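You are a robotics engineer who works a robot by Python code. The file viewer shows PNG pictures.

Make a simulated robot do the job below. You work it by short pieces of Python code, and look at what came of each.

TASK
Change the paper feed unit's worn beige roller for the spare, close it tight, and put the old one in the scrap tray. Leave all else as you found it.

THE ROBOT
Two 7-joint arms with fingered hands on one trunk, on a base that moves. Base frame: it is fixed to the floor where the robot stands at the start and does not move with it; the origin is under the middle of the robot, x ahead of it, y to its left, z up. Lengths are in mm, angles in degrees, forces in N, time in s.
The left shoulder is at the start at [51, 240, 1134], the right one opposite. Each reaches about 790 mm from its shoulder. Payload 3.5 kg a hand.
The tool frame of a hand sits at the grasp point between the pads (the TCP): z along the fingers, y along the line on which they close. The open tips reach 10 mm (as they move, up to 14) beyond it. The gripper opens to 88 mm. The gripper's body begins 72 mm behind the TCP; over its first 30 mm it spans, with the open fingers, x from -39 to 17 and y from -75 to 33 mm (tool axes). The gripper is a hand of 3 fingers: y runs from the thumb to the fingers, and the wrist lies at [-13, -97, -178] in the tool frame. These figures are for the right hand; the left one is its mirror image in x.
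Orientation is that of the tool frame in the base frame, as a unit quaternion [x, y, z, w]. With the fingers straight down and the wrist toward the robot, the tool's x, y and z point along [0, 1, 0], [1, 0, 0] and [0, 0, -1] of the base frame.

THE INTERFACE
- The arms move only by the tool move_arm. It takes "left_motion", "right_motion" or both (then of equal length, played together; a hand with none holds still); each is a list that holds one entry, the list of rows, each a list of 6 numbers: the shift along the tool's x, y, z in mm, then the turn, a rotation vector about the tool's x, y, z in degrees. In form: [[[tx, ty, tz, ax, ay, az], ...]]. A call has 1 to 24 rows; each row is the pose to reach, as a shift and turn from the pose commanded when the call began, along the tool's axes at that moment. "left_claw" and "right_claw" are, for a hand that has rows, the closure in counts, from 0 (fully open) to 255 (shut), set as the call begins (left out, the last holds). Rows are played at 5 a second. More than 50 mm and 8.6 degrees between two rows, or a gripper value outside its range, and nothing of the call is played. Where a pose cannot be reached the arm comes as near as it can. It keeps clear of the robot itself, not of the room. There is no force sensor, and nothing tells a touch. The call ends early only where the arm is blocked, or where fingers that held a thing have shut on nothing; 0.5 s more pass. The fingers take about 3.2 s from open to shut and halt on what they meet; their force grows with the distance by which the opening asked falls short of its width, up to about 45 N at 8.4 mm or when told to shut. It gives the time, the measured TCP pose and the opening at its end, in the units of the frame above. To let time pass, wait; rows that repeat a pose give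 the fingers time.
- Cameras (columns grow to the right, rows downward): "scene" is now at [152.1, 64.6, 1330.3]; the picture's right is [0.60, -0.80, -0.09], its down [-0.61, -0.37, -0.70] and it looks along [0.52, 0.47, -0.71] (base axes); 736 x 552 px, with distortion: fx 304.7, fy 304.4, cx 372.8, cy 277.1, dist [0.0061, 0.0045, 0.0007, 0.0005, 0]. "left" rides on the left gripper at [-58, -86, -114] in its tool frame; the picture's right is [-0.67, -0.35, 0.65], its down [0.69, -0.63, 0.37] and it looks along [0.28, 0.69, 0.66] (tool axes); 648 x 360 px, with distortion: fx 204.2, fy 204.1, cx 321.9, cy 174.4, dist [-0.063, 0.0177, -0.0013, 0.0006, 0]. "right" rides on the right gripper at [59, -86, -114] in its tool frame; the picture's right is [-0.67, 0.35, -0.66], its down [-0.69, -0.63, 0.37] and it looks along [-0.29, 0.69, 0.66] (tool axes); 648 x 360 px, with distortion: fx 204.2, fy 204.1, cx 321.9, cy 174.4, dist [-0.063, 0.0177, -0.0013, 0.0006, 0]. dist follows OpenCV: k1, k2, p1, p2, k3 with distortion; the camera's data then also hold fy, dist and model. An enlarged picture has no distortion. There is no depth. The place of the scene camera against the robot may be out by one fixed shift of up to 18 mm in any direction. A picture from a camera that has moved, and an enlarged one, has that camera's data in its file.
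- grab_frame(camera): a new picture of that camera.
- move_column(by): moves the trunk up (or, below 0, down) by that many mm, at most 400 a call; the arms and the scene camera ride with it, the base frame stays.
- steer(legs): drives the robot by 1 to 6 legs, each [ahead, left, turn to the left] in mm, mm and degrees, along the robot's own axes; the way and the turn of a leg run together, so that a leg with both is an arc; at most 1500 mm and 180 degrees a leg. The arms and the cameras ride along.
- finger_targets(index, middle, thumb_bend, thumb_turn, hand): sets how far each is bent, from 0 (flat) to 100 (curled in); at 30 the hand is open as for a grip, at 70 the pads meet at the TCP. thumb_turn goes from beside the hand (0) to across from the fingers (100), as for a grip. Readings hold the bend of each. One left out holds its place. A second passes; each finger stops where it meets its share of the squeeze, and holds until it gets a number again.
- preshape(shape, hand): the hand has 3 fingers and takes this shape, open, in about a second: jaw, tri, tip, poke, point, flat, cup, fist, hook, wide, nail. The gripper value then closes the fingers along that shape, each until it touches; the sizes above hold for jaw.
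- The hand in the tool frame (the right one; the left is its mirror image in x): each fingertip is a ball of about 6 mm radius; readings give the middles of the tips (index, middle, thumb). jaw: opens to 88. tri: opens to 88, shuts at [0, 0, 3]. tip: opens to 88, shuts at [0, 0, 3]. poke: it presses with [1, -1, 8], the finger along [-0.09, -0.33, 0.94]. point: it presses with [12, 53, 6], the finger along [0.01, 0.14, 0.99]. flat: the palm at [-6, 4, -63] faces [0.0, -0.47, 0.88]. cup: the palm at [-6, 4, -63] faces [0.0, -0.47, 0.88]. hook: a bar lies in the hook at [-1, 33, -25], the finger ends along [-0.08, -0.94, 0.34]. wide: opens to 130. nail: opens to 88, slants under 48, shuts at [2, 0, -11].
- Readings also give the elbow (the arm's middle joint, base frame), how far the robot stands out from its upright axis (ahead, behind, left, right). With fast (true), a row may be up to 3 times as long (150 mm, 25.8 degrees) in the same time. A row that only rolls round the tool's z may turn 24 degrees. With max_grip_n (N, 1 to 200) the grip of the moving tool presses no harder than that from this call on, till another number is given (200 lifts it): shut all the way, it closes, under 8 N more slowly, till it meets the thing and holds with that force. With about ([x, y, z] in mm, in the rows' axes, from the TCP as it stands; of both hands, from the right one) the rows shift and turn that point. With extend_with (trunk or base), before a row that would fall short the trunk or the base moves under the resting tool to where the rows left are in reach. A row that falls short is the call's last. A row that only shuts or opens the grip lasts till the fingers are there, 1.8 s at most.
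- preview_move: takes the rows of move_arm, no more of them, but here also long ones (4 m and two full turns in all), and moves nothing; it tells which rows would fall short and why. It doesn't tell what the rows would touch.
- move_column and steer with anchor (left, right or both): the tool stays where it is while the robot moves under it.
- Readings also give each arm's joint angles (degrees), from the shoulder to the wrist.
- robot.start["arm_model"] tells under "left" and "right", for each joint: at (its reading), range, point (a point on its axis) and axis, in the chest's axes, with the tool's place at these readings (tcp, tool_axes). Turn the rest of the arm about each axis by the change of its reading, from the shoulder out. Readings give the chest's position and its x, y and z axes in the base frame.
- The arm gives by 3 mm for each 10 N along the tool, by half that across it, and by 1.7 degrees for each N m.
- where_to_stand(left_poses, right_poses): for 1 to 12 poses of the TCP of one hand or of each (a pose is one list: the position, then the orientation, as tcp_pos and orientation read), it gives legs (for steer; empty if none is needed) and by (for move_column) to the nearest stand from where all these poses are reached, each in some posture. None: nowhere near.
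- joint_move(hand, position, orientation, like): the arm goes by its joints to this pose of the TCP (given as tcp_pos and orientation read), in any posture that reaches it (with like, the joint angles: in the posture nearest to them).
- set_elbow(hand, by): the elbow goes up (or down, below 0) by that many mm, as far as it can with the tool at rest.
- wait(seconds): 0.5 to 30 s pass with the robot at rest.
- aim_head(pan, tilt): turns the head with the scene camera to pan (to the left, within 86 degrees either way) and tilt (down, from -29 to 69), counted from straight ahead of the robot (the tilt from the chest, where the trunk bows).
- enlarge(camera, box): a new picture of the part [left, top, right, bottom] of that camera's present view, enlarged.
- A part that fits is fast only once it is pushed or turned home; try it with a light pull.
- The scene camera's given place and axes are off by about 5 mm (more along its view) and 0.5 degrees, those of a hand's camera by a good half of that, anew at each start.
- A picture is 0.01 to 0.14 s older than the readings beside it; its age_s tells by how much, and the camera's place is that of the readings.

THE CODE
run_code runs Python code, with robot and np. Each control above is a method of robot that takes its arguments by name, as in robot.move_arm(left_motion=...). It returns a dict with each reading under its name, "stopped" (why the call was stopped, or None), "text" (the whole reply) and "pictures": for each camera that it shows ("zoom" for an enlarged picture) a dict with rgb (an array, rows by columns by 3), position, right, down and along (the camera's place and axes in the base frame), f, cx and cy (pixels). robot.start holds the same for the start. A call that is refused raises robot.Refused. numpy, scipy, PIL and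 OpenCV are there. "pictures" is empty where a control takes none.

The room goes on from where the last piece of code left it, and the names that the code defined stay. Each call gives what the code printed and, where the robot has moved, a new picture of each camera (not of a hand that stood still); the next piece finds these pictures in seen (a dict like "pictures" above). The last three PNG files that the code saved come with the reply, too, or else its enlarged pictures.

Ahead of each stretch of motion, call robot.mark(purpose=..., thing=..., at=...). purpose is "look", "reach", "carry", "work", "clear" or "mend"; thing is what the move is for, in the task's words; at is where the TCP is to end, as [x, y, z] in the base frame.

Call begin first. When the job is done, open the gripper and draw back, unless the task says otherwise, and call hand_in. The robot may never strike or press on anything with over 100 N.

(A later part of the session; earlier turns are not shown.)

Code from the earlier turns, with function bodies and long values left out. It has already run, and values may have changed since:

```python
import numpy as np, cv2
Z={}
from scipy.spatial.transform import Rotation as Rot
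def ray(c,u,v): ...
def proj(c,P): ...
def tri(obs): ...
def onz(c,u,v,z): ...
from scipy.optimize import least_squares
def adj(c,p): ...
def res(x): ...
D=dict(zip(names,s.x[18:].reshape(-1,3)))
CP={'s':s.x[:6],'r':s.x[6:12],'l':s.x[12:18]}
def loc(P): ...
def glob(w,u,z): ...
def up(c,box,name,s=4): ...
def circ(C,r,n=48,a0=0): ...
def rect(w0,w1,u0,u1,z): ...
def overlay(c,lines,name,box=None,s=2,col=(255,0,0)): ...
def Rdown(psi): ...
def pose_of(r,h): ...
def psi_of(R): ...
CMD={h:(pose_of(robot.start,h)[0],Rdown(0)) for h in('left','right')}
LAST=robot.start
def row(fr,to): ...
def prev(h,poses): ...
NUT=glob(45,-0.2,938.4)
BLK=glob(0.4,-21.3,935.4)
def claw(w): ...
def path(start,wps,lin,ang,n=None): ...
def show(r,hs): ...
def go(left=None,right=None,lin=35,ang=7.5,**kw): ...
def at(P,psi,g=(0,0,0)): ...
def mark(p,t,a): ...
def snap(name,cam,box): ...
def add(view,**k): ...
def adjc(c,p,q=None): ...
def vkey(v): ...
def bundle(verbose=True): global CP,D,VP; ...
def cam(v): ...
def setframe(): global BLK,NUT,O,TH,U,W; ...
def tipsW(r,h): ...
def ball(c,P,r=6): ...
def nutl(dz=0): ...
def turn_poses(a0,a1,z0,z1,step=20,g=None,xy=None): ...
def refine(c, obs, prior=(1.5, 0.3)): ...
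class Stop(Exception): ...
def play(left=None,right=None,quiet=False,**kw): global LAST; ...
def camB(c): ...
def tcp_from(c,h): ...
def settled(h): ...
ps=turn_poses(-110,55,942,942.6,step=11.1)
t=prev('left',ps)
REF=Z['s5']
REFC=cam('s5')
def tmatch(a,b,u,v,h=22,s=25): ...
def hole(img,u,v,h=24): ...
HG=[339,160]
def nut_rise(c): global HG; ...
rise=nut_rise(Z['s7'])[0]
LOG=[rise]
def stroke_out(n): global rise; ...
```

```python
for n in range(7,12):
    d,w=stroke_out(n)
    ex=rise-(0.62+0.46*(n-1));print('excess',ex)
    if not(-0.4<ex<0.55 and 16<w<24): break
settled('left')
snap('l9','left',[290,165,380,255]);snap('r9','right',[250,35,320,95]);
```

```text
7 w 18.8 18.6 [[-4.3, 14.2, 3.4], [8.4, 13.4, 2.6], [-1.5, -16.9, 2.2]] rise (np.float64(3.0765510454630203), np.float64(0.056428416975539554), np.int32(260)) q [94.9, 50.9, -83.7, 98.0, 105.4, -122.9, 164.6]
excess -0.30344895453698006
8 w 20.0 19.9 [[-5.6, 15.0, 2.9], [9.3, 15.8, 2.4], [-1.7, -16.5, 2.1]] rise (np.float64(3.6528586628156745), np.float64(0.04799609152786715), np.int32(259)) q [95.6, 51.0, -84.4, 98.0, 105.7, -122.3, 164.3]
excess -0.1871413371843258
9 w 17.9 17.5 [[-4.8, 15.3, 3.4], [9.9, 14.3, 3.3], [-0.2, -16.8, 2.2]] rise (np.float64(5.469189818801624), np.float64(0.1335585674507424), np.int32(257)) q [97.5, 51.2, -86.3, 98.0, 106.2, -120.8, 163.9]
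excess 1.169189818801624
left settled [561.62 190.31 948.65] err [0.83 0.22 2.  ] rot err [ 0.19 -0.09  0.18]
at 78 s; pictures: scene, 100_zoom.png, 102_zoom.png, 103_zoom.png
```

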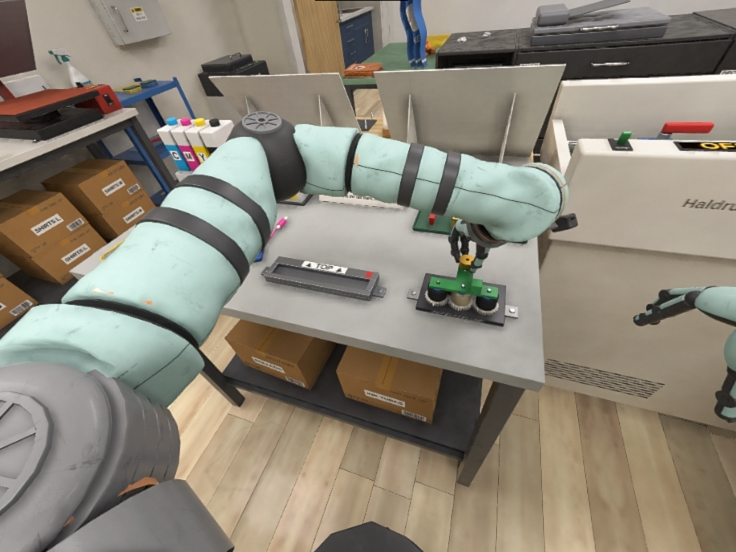

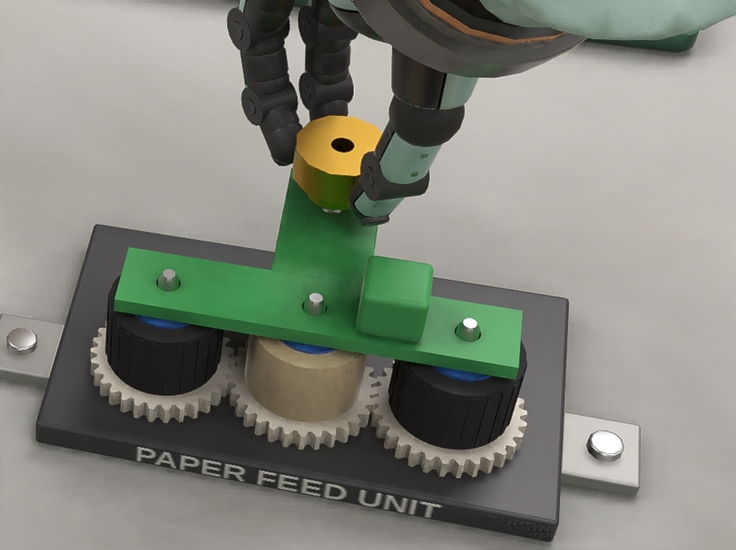

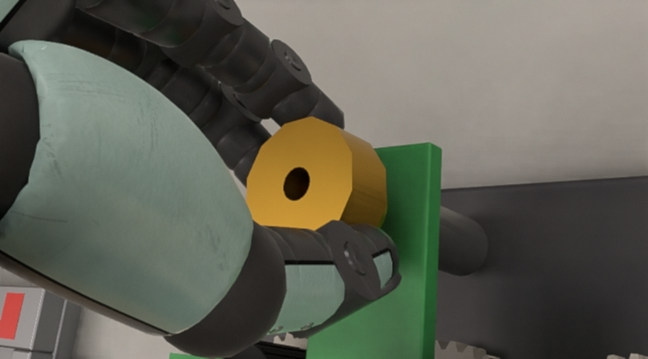

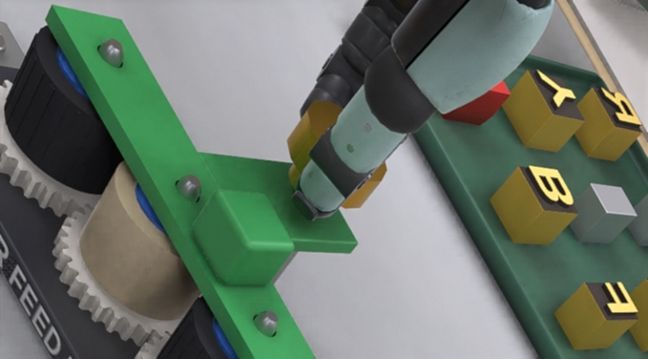

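```python
NUT_FREE_CMD=CMD['left'];NUT_FREE_RISE=rise
NPARK=glob(105,90,877)
print(NPARK)
mark('carry','thumb nut to a free spot on the table',NPARK+[0,0,18])
p,R=CMD['left']
play(left=[(p+[0,0,dz],R) for dz in(3,7,12,18,26)]);settled('left')
snap('l10','left',[290,165,380,255]);snap('r10','right',[250,35,320,95]);snap('s10','scene',[410,235,534,328]);
```

```text
[589.32 295.44 877.  ]
t 79.4 stopped None
left tcp [560.1 189.  973.9] loc [ 42.99  -1.31 973.9 ] psi 55.1 z [  0.03   0.11 -57.3 ] err [-0.68 -1.09  1.25] w 17.0 tips [[-4.8, 15.3, 3.4], [9.5, 11.7, 2.4], [1.5, -16.9, 1.7]] q [100.6, 52.4, -86.2, 98.4, 109.9, -122.5, 163.5]
left settled [560.66 191.46 973.2 ] err [-0.12  1.37  0.55] rot err [ 0.22 -0.07  0.07]
at 79 s; pictures: scene, left, 107_zoom.png, 108_zoom.png, 109_zoom.png
```

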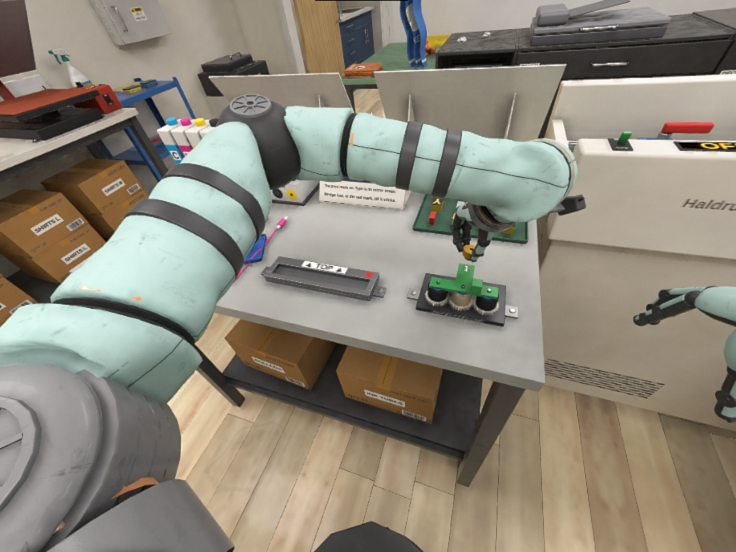

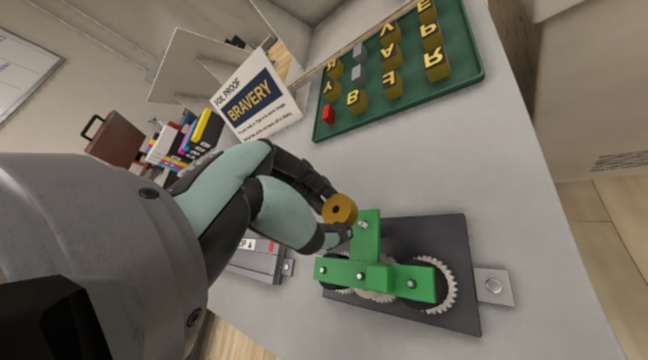

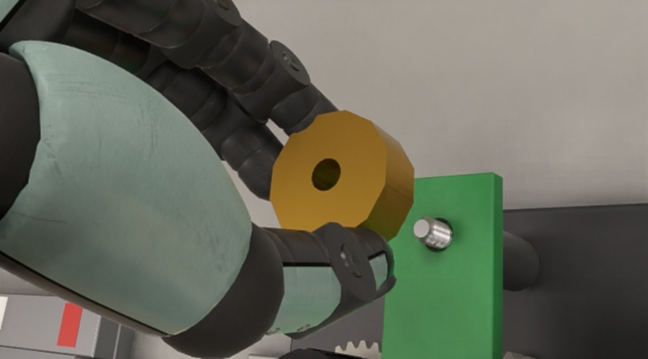

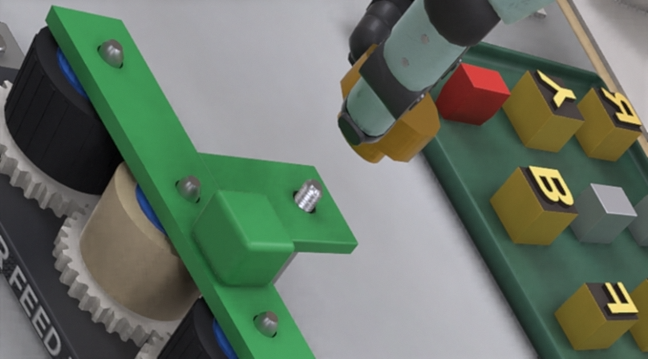

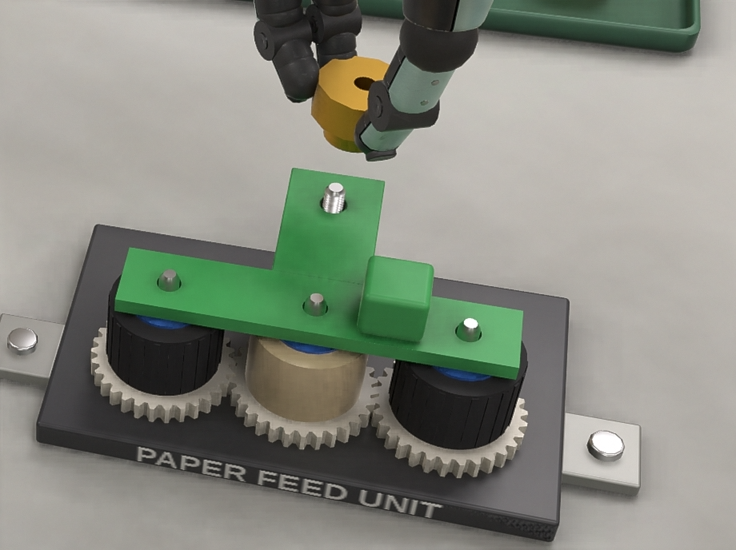

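```python
up(Z['l10'],(250,95,470,265),'a.png',5);up(Z['s10'],(280,40,440,225),'b.png',5);up(Z['r10'],(285,30,455,225),'c.png',5)
# table height from the base plate's lower corners
for v,uv,k in(('s5',(37,444),'FL'),('s5',(551,544),'FR'),('s_unit',(100,393),'FL'),('s_unit',(589,489),'FR'),('r5',(300,319),'FR'),('r5',(166,85),'FL')):
    o,e=ray(cam(v),*uv);t=(D[k][:2]-o[:2])@e[:2]/(e[:2]@e[:2]);print(v,k,o+t*e)
```

```text
s5 FL [466.31 236.62 877.36]
s5 FR [514.39  96.   876.88]
s_unit FL [466.16 236.87 877.68]
s_unit FR [514.4   95.87 876.9 ]
r5 FR [514.24  96.66 876.46]
r5 FL [465.82 236.85 877.86]
at 79 s; pictures: a.png, b.png, c.png
```

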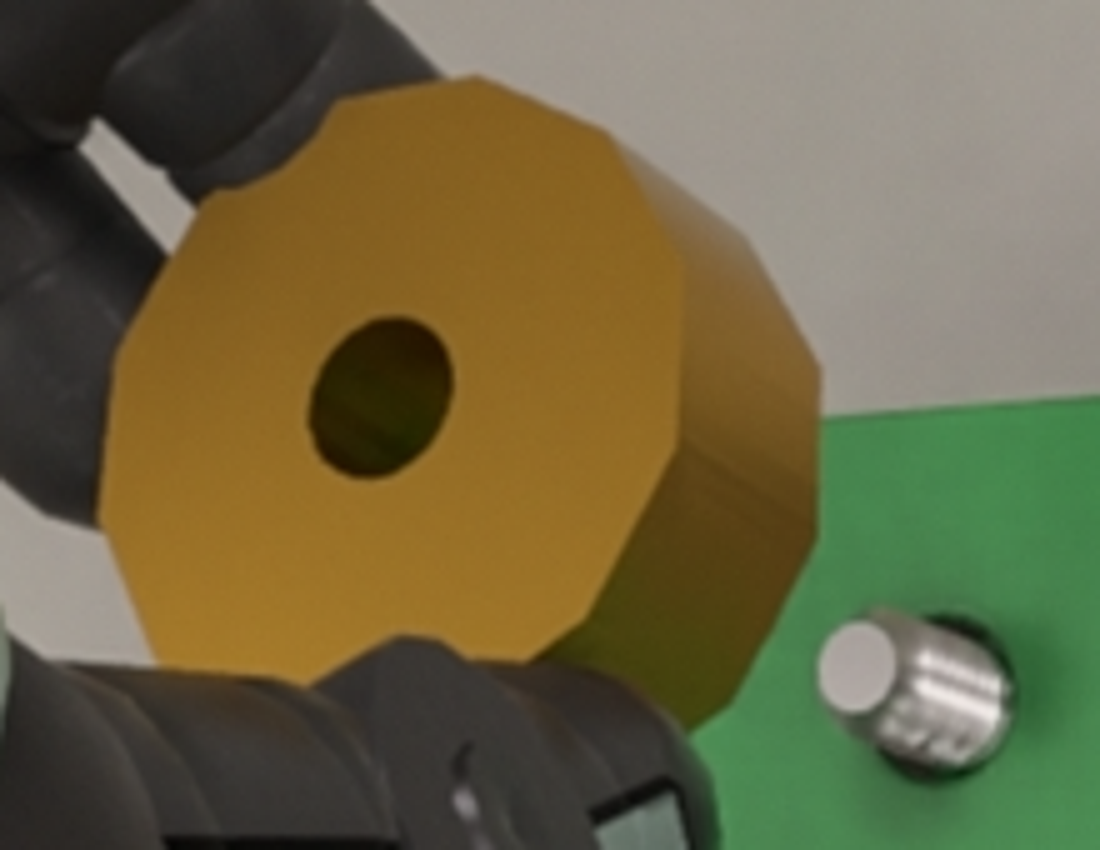

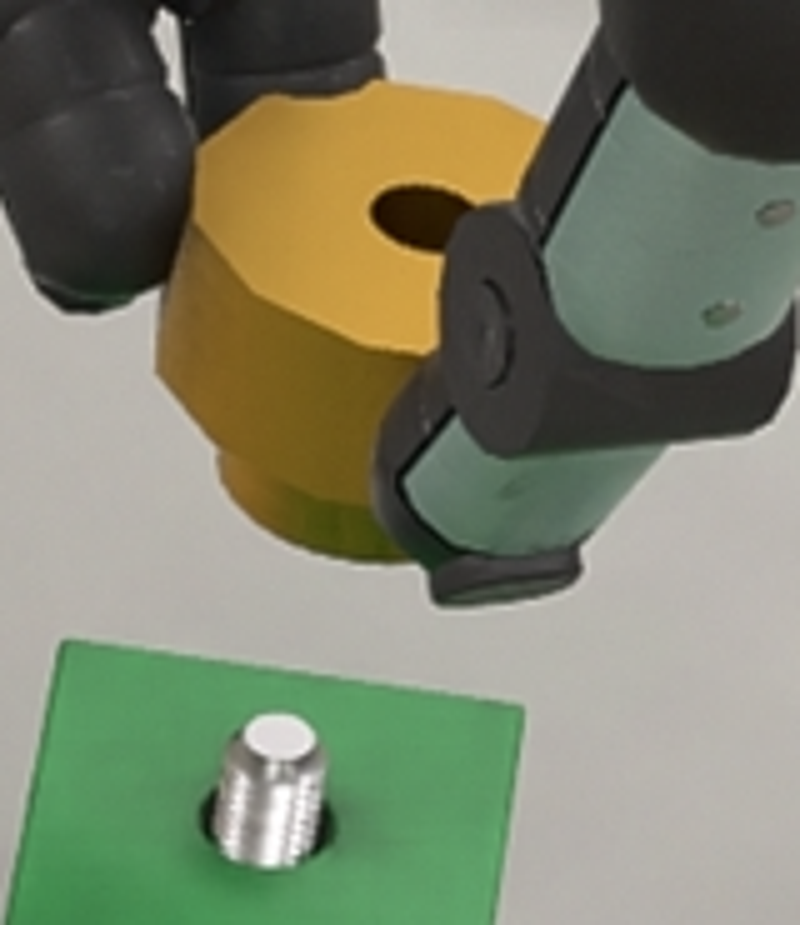

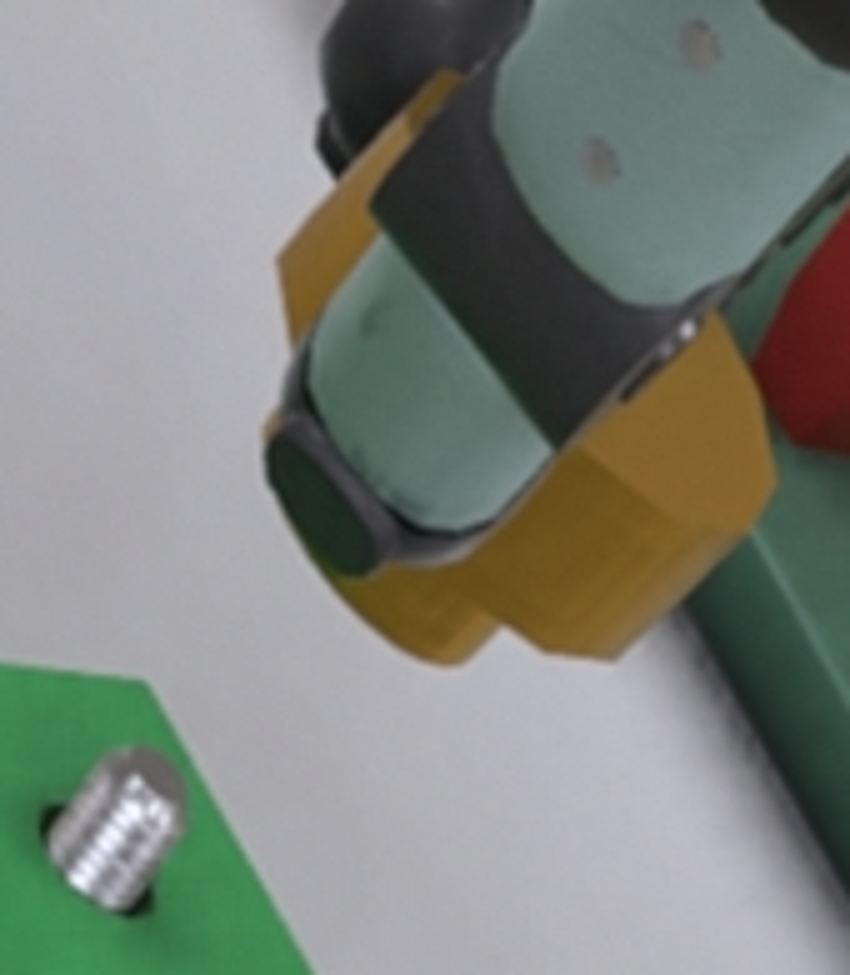

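```python
TZ=877.2
def cr(o,s,ps): return [((x+.5)/s-.5+o[0],(y+.5)/s-.5+o[1]) for x,y in ps]
def nutmodel(x,r=13.6,h=10.8):
    R=Rot.from_rotvec(np.radians([x[3],x[4],0])).as_matrix();V=circ([0,0,0],r,12,x[5])[:12]
    return x[:3]+V@R.T,x[:3]+(V-[0,0,h])@R.T,R[:,2]
def fitnut(views,x0):
    def res(x):
        T,B,n=nutmodel(x,x[6],x[7]);r=[]
        for c,hc,top,bot in views:
            if hc is not None: r+=list(proj(c,x[:3])[0]-hc)
            for M,ob in((T,top),(B,bot)):
                q=proj(c,M)
                for o in ob: r+=list(q[np.argmin(np.linalg.norm(q-o,axis=1))]-o)
        return np.r_[r,(x[6]-13.6)/.2,(x[7]-10.8)/.4]
    s=min((least_squares(res,np.r_[x0,0,0,a,13.6,10.8]) for a in(0,7,15,22)),key=lambda s:s.cost)
    print('nut fit',s.x,'rms',np.sqrt(np.mean(s.fun**2)));return s.x[:3],nutmodel(s.x)[2],s.x[5]
cl,cs_=cam('l10'),cam('s10')
hl=cr((250,95),5,[(381,397)])[0];hs=cr((280,40),5,[(425,217)])[0]
P0=tri([(cl,*hl),(cs_,*hs)]);print(P0)
C,nn,ang=fitnut([(cl,hl,cr((250,95),5,[(338,100),(478,75),(608,131),(682,268),(676,455),(585,620),(100,520),(116,360),(207,195)]),cr((250,95),5,[(748,235),(821,368),(817,540),(731,703)])),
 (cs_,hs,cr((280,40),5,[(264,97),(197,147),(194,217),(254,293),(362,345),(379,82),(495,100)]),cr((280,40),5,[(157,372)]))],P0[0])
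p,R=tcp_from(Z['l10'],'left');gN=R.T@(C-p);nN=R.T@nn;print('in tool',gN,nN,np.degrees(np.arccos(nn[2])))
STUD=tri([(cl,*cr((250,95),5,[(857,665)])[0]),(cs_,*cr((280,40),5,[(279,736)])[0]),(cam('r10'),*cr((285,30),5,[(155,772)])[0])]);print('stud',STUD)
```

```text
(array([564.35, 188.68, 970.72]), array([0.23, 0.23]))
nut fit [564.31 188.54 970.94   2.06   5.07   7.67  13.43  10.75] rms 0.9487218927640721
in tool [-4.67 -0.32  2.25] [-0.09  0.02 -1.  ] 5.4752569629162515
stud (array([561.3 , 191.21, 931.04]), array([0.36, 0.47, 0.3 ]))
at 79 s; pictures: none, as the robot has not moved
```

```python
def level(psi,n_tool):
    R=Rdown(psi);n=R@n_tool;ax=np.cross(n,[0,0,1]);s=np.linalg.norm(ax)
    return Rot.from_rotvec(ax/max(s,1e-9)*np.arcsin(s)).as_matrix()@R
def hold_at(P,R,g): return (np.array(P,float)-R@g,R)
NPARK=glob(105,135,TZ)
R1=level(20,nN)
top=NPARK+[0,0,19.3]
mark('carry','thumb nut to a free spot on the table',hold_at(top,R1,gN)[0])
ps=path(CMD['left'],[hold_at(glob(85,90,958),level(32,nN),gN),hold_at(glob(103,130,925),R1,gN)],30,6,7)+[hold_at(top+[0,0,dz],R1,gN) for dz in(14,6,2,-0.5)]
play(left=ps);settled('left')
snap('l11','left',[290,165,380,255]);u,v=proj(adjc(seen['scene'],CP['s']),top)[0];snap('s11','scene',[u-62,v-50,u+62,v+43]);
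```

```text
t 82.3 stopped None
left tcp [572.6 343.4 899.3] loc [104.65 140.79 899.3 ] psi 20.2 z [  3.21  -4.2  -57.06] err [-0.79  0.71  1.48] w 17.5 tips [[-4.8, 15.3, 3.4], [9.5, 11.7, 2.4], [1.5, -16.9, 1.7]] q [70.1, 79.5, -71.1, 104.4, 69.3, -66.8, 96.9]
left settled [573.01 343.25 900.  ] err [-0.37  0.57  2.18] rot err [ 0.39 -0.08  0.22]
at 82 s; pictures: scene, left, 113_zoom.png, 114_zoom.png
```

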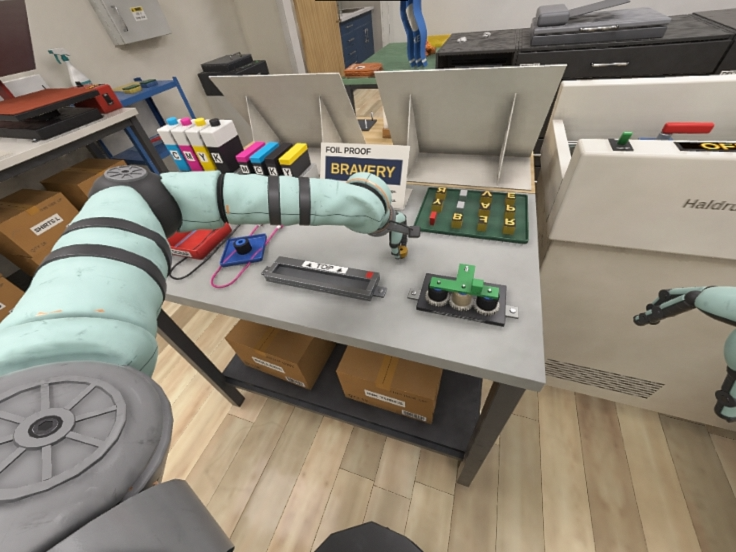

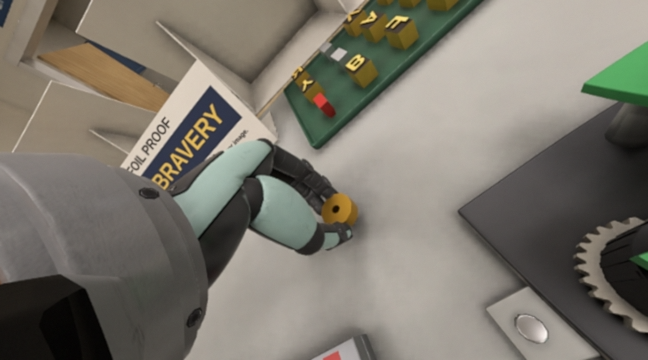

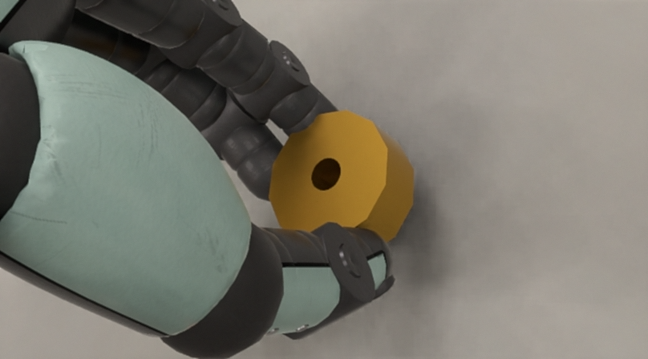

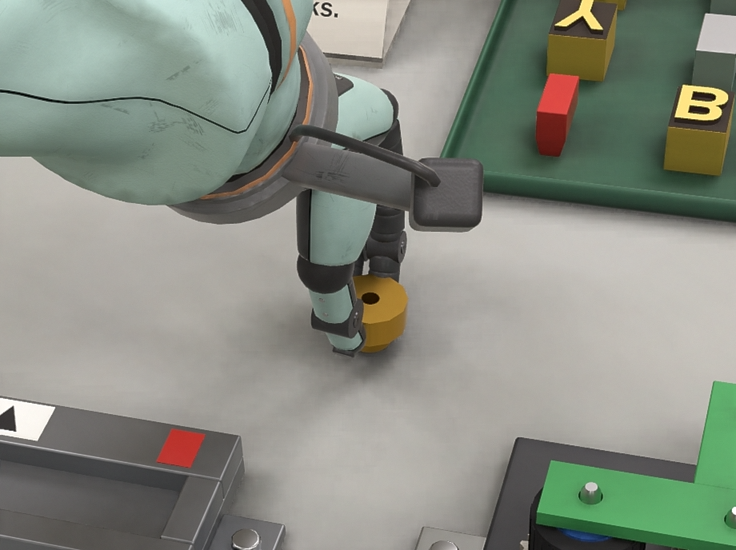

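```python
p,R=CMD['left']
play(left=[(p-[0,0,2.0],R)],quiet=True);settled('left')
LW=at(glob(70,150,975),15)
mark('clear','thumb nut',LW[0])
p,R=CMD['left']
play(left=[(p,R),(p+[0,0,12],R),(p+[0,0,35],R),((p+LW[0])/2+[0,0,22],Rdown(18)),LW],left_claw=claw(50))
mark('reach','green bridge of the paper feed unit',BLK)
GR=np.array([-1.7,0,0])
go(right=[at([BLK[0],BLK[1],972],TH,GR)],right_claw=claw(34));settled('right')
snap('r12','right',[150,150,400,340]);snap('l12','left',[330,120,640,300]);snap('s12','scene',[410,235,534,328]);
```

```text
left settled [573.28 341.66 898.06] err [-0.11 -1.02  2.24] rot err [0.37 0.11 0.25]
t 85.8 stopped None
left tcp [537.  340.9 975.9] loc [ 70.15 149.91 975.9 ] psi 15.1 z [  0.14   0.18 -57.3 ] err [ 0.17 -0.04  0.9 ] w 49.0 tips [[-4.2, 30.5, 4.5], [9.8, 31.4, 3.0], [-0.5, -31.4, 2.1]] q [77.7, 87.5, -68.3, 113.5, 83.9, -77.9, 90.8]
t 87.8 stopped None
right tcp [524.4 156.6 972.4] loc [ -1.26 -20.46 972.4 ] psi 18.8 z [  0.16   0.03 -57.3 ] err [-1.24 -1.96  0.4 ] w 33.1 tips [[4.9, 22.8, 2.7], [-8.9, 23.0, 2.9], [0.8, -23.6, 3.1]] q [113.2, 15.5, -89.6, 77.6, -131.4, 74.2, -124.0]
right settled [525.76 156.33 974.93] err [ 0.11 -2.23  2.93] rot err [-0.03 -0.35  0.21]
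at 88 s; pictures: scene, right, left, 121_zoom.png, 122_zoom.png, 123_zoom.png
```

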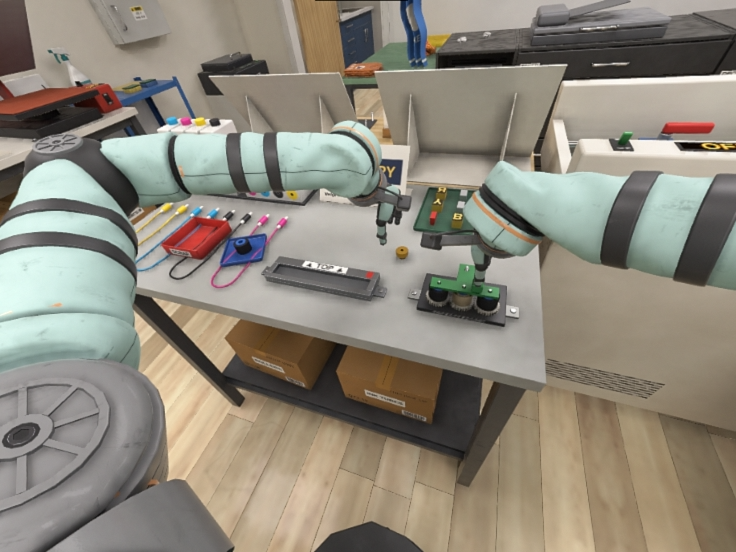

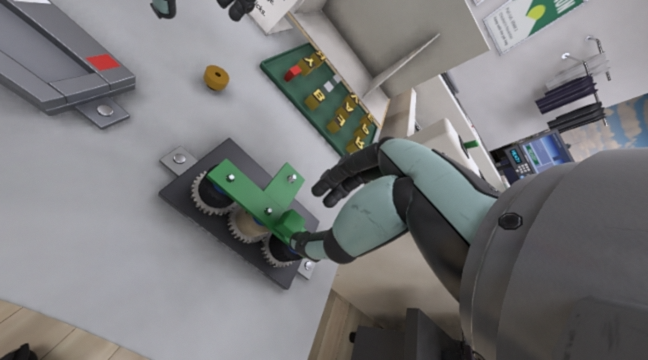

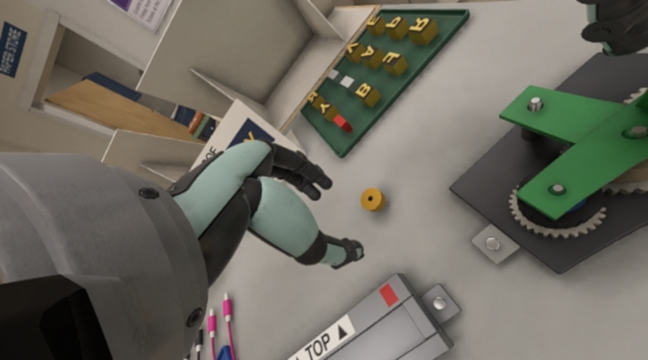

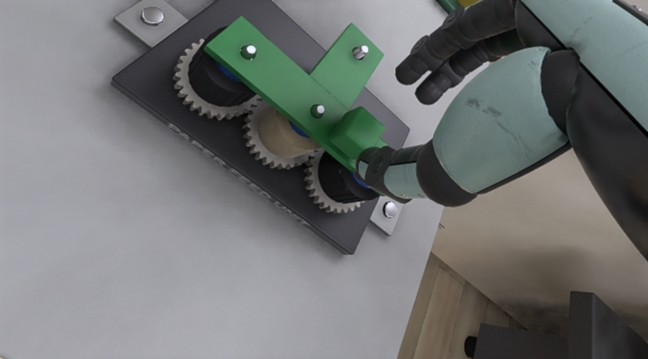

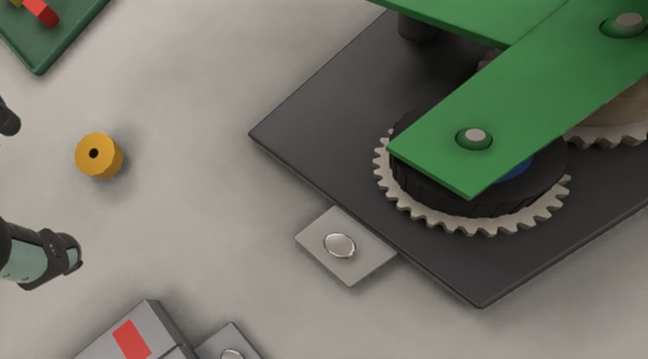

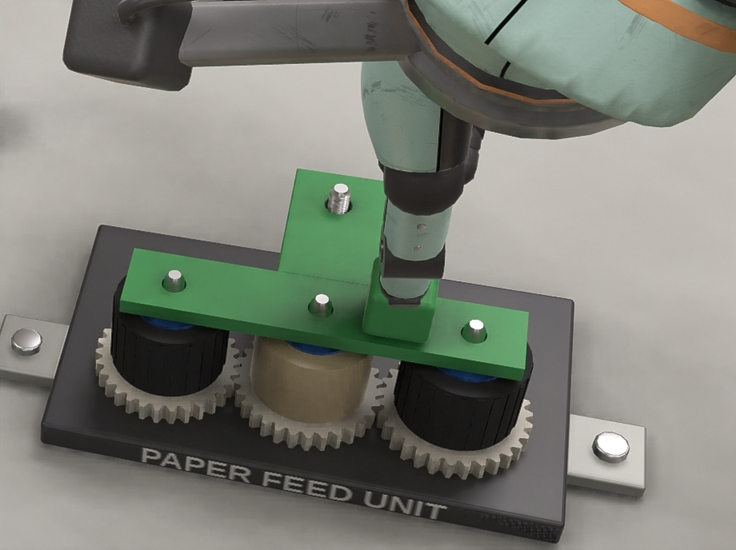

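```python
add('r12',pinL=(250,48.5),pinM=(320.5,108),scL=(152,14),scR=(390.5,209),FL=(112,79),FR=(351,253),BR=(410,128),stud=(364.5,49))
add('l12',pinL=(476,135),pinM=(629,20),scL=(339,244),FL=(480,307),BL=(249,133),nutP=(93.5,153))
add('s12',pinL=(175,274),pinM=(322,298.5),pinR=(477,324),scL=(26,340),scR=(611,445),FL=(42,424),FR=(563,525),BL=(101,225),BR=(574,300),stud=(341,188))
add('l10',stud=cr((250,95),5,[(857,665)])[0])
bundle(False);print(CP);setframe();print(D['stud'],loc(D['stud']),D['nut'])
for v in('r12','l12','s12'): print(v,VP[vkey(v)])
def bridge(dz=0): return [rect(-10.7,10.9,-55.8,55.8,924+dz),rect(10.9,57.5,-13.7,13.7,924+dz),rect(-8.3,9.3,-29.6,-11.9,939.9+dz)]
overlay(cam('r12'),bridge(),'a.png',(170,0,450,230),4);overlay(cam('s12'),bridge(),'b.png',(100,150,560,400),3);
p,R=settled('right');print('block in tool',R.T@(BLK-p))
```

```text
{'s': array([12.01,  2.08, 11.02,  0.14, -0.12, -0.15]), 'r': array([-2.89, -0.77,  0.08,  0.09,  0.01,  0.17]), 'l': array([-0.8 , -0.88, -2.79, -0.03, -0.04,  0.1 ])}
O [519.29 176.44   0.  ] TH 18.672113217963208 nut [ 43.58   0.03 944.78] blk [  0.44 -20.62 941.12]
[561.01 190.54 932.68] [ 44.04   0.01 932.68] [560.56 190.42 944.78]
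r12 [-0.28  0.13  0.14 -0.02 -0.04  0.01]
l12 [-0.14  0.59 -0.11 -0.12  0.    0.04]
s12 [ 0.02  0.04  0.1  -0.01 -0.02 -0.03]
right settled [525.76 156.33 974.93] err [ 0.11 -2.23  2.93] rot err [-0.03 -0.35  0.21]
block in tool [ 0.58  0.56 33.82]
at 88 s; pictures: a.png, b.png
```

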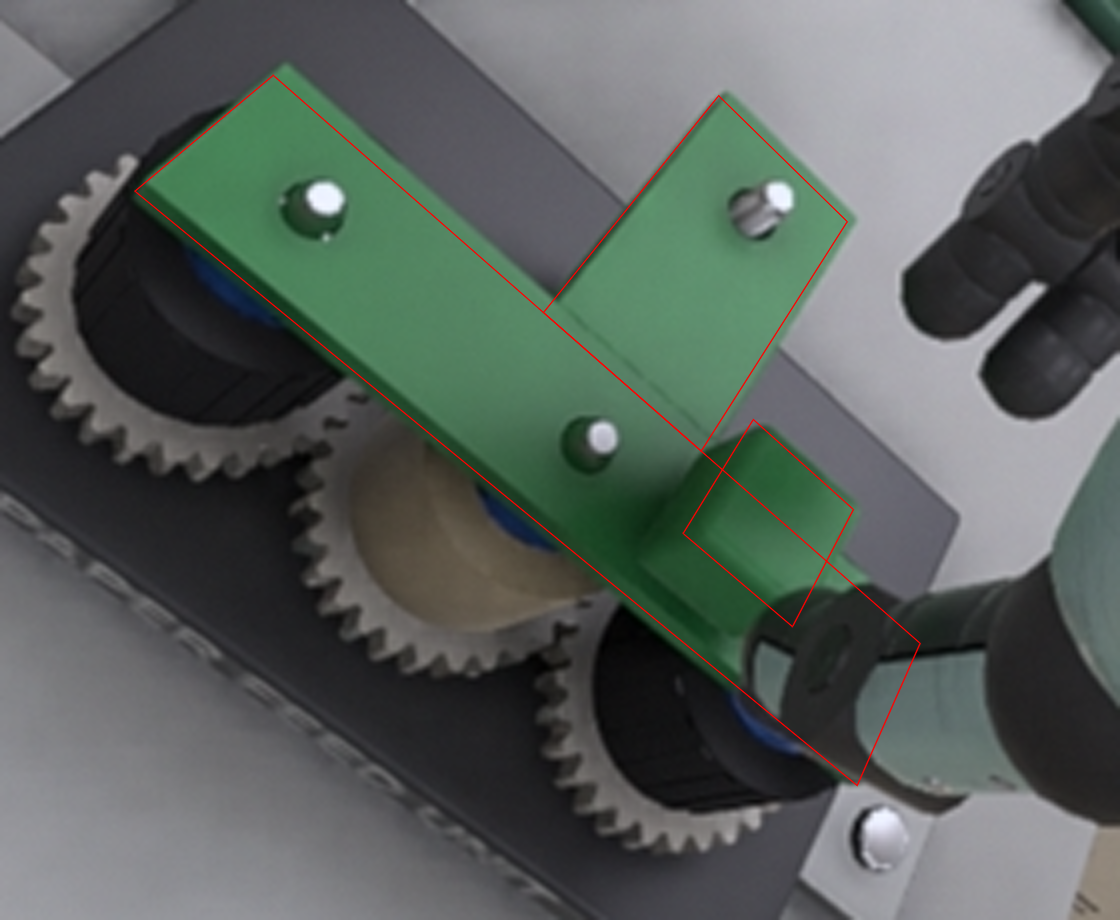

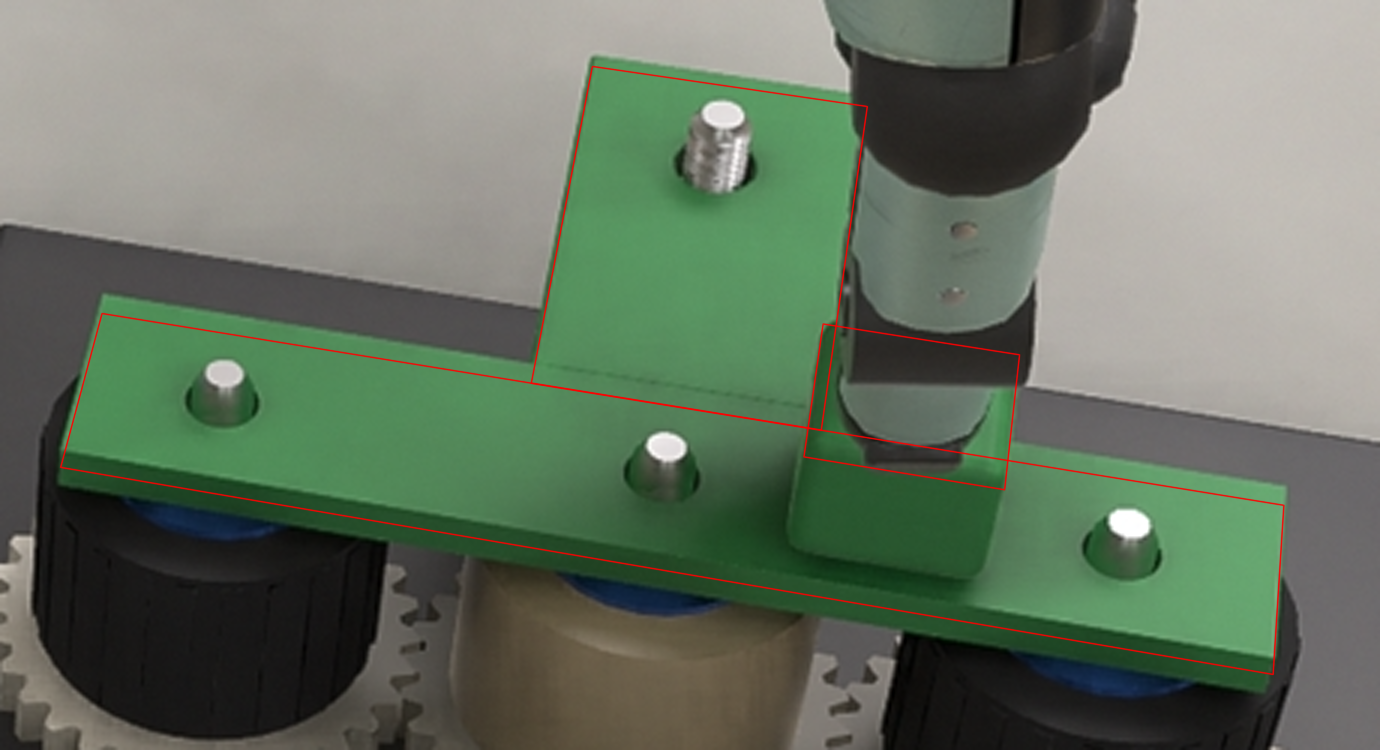

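```python
p,R=CMD['right'];d=R@np.array([2.3,0.2,33.3])
play(right=[(p+d*[1,1,.45],R),(p+d*[1,1,.8],R),(p+d,R)],quiet=True)
q,Q=settled('right');print('block in tool',Q.T@(BLK-q))
play(right=[CMD['right']],right_claw=255,max_grip_n=12)
q,Q=settled('right');print('block in tool',Q.T@(BLK-q));BR_GRASP=(q,Q);BR_CMD=CMD['right']
snap('r13','right',[215,130,365,260]);snap('l13','left',[480,0,648,230]);snap('s13','scene',[410,235,534,328]);
```

```text
right settled [524.86 158.08 940.4 ] err [-0.23 -2.72  1.7 ] rot err [ 0.05 -0.35  0.2 ]
block in tool [-1.45  1.03 -0.71]
t 91.1 stopped None
right tcp [524.4 160.3 940. ] loc [ -0.32 -16.93 940.  ] psi 19.0 z [  0.25  -0.04 -57.3 ] err [-0.69 -0.5   1.3 ] w 13.8 tips [[5.5, 12.0, 2.5], [-9.6, 12.6, 3.0], [-0.6, -13.0, 2.6]] q [110.3, 13.6, -91.7, 76.8, -134.2, 71.9, -120.9]
right settled [524.69 159.08 941.36] err [-0.4  -1.72  2.66] rot err [-0.09 -0.41  0.25]
block in tool [-2.45  0.86  0.26]
at 91 s; pictures: scene, right, 130_zoom.png, 131_zoom.png, 132_zoom.png
```

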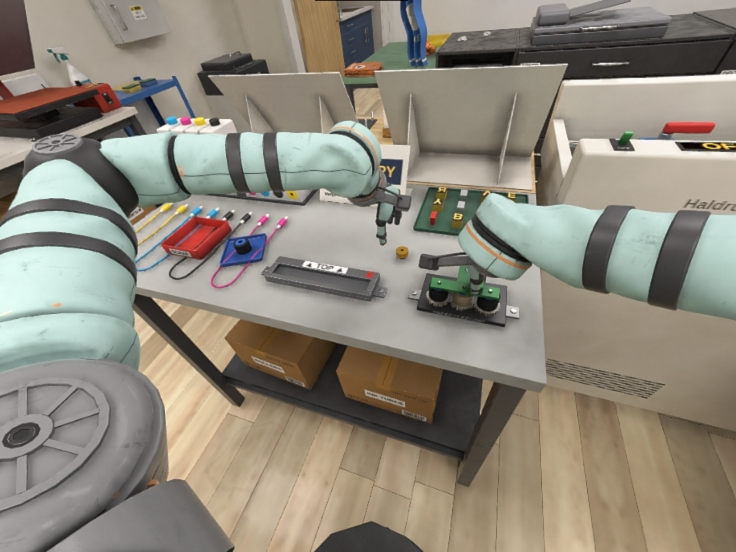

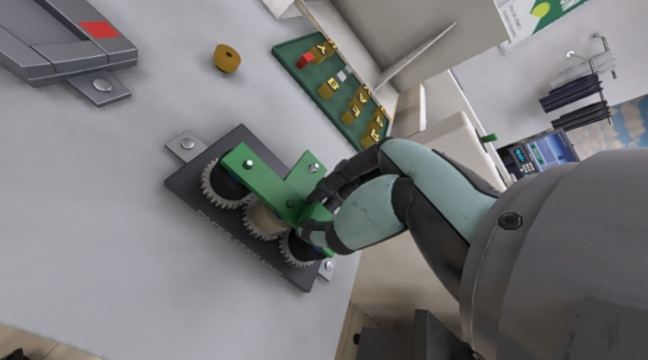

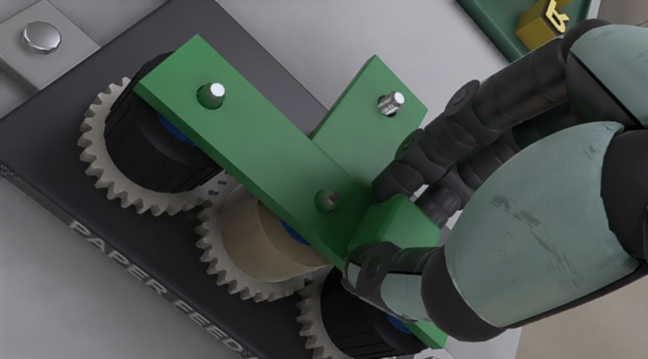

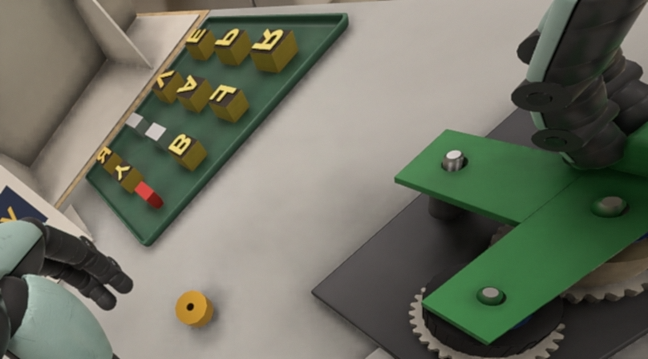

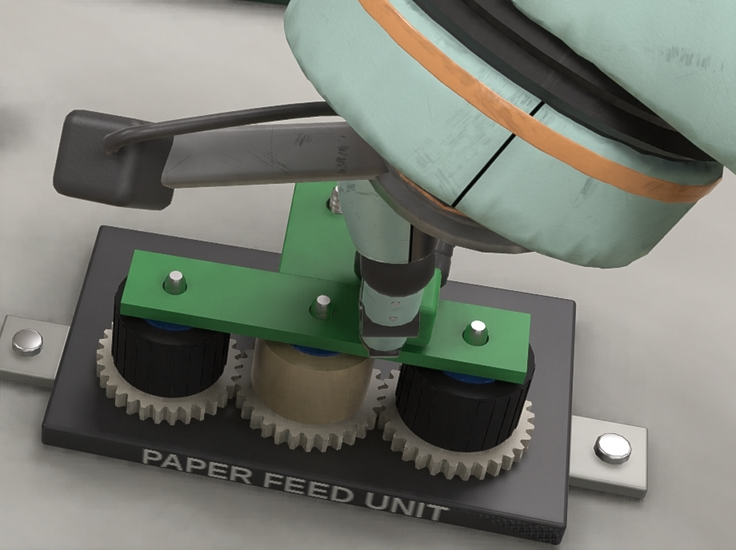

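```python
snap('r13b','right',[280,175,350,255]);T=tipsW(LAST,'right');print([loc(t) for t in T])
q,Q=BR_GRASP;T2=q+np.array(LAST['right_fingertips'])@Q.T;print([loc(t) for t in T2])
up(Z['r13'],(300,120,500,330),'a.png',5);up(Z['s13'],(300,240,500,380),'b.png',5);up(Z['r13b'],(0,0,Z['r13b']['rgb'].shape[1],Z['r13b']['rgb'].shape[0]),'c.png',2)
```

```text
[array([ 11.66, -11.37, 937.54]), array([ 12.34, -26.47, 937.07]), array([-13.31, -17.6 , 937.35])]
[array([ 11.53, -12.6 , 938.91]), array([ 12.25, -27.69, 938.47]), array([-13.42, -18.88, 938.68])]
at 91 s; pictures: a.png, b.png, c.png
```

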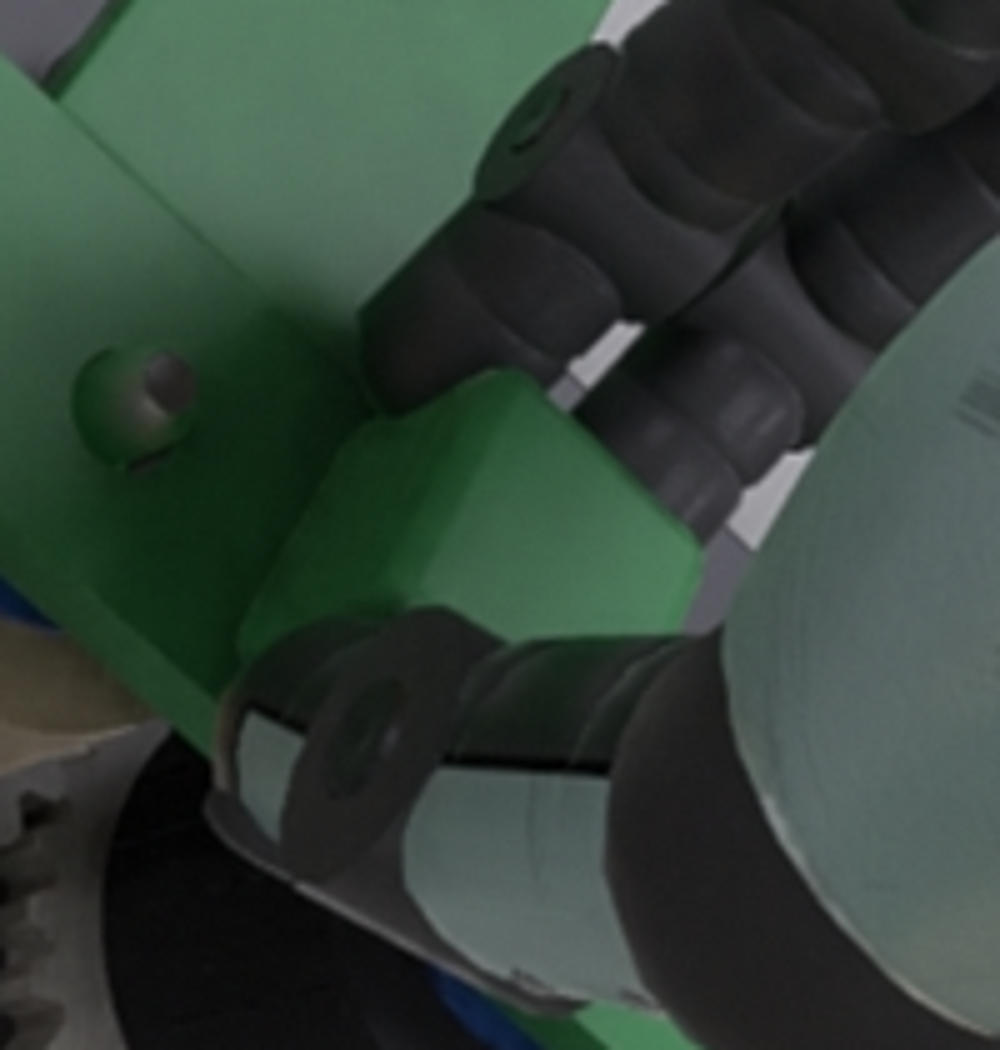

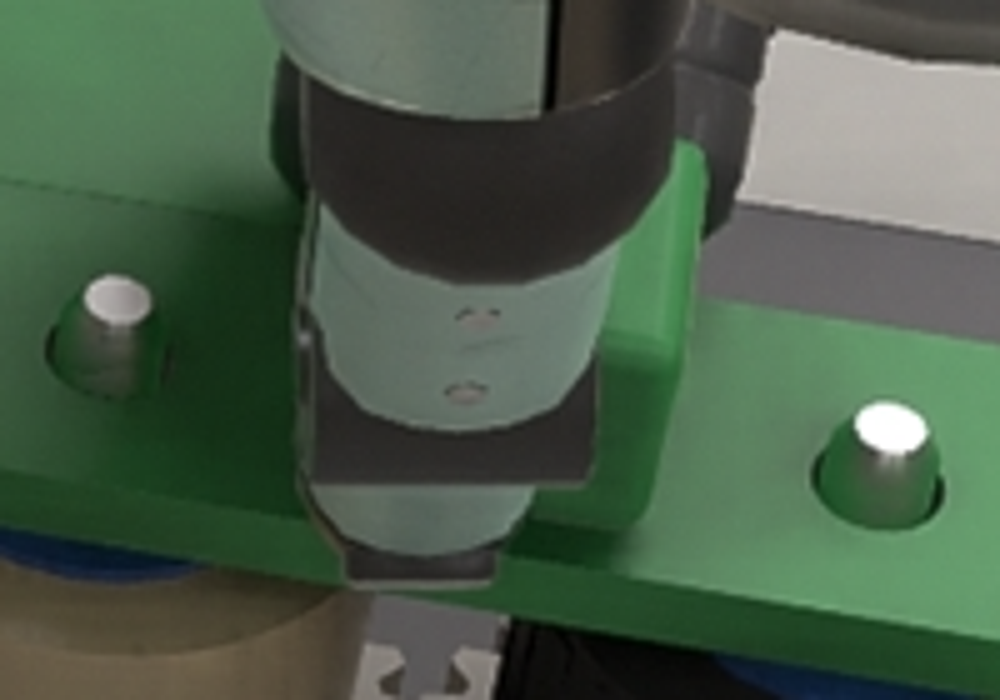

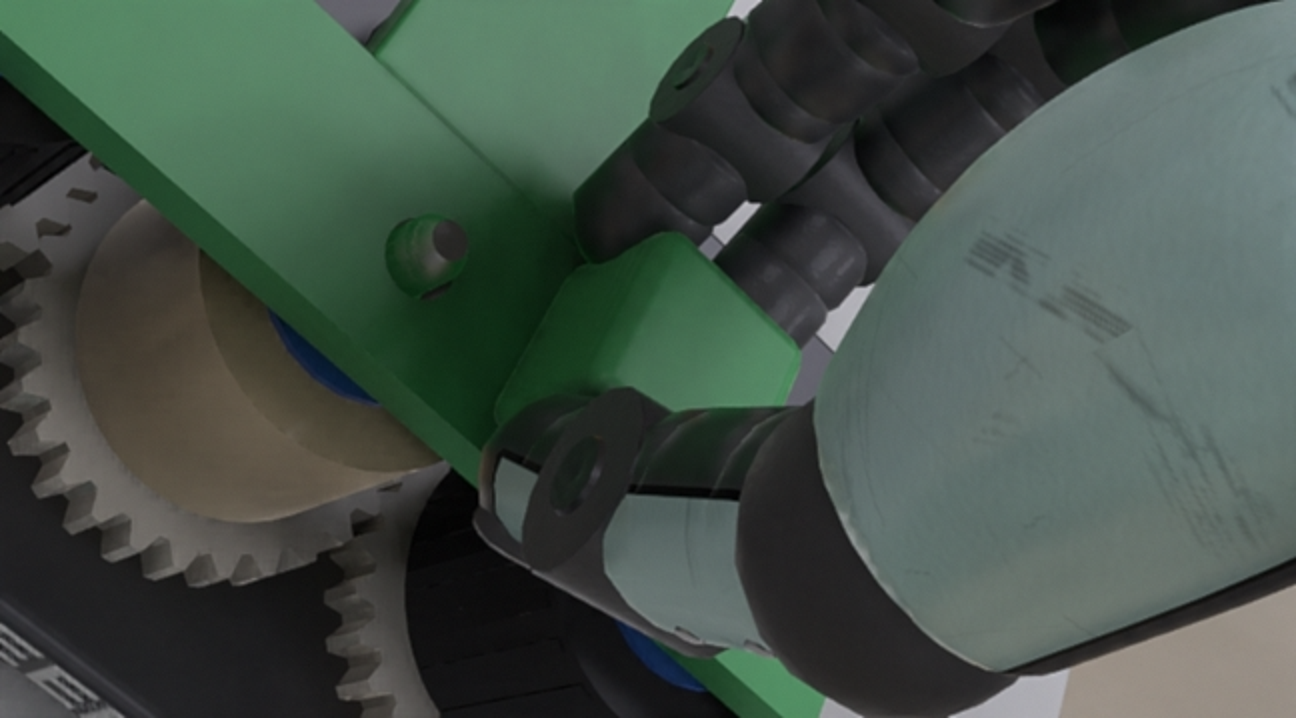

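```python
RW=at([470,-55,985],42)
mark('carry','green bridge off the unit, held aside',RW[0])
p,R=CMD['right']
play(right=[(p+[0,0,dz],R) for dz in(2,5,9,13,18,25)]);settled('right')
snap('r14','right',[215,130,365,260]);snap('l14','left',[480,0,648,230]);snap('s14','scene',[410,235,534,328]);
```

```text
t 92.8 stopped None
right tcp [523.3 160.3 964.9] loc [ -1.36 -16.57 964.9 ] psi 19.0 z [  0.25  -0.04 -57.3 ] err [-1.79 -0.5   1.2 ] w 10.9 tips [[5.3, 7.6, 2.2], [-8.4, 13.1, 3.3], [0.3, -11.6, 1.4]] q [112.8, 14.7, -90.5, 77.2, -131.7, 73.2, -123.0]
right settled [525.13 159.71 965.12] err [ 0.04 -1.09  1.42] rot err [-0.11 -0.44  0.23]
at 93 s; pictures: scene, right, 137_zoom.png, 138_zoom.png, 139_zoom.png
```

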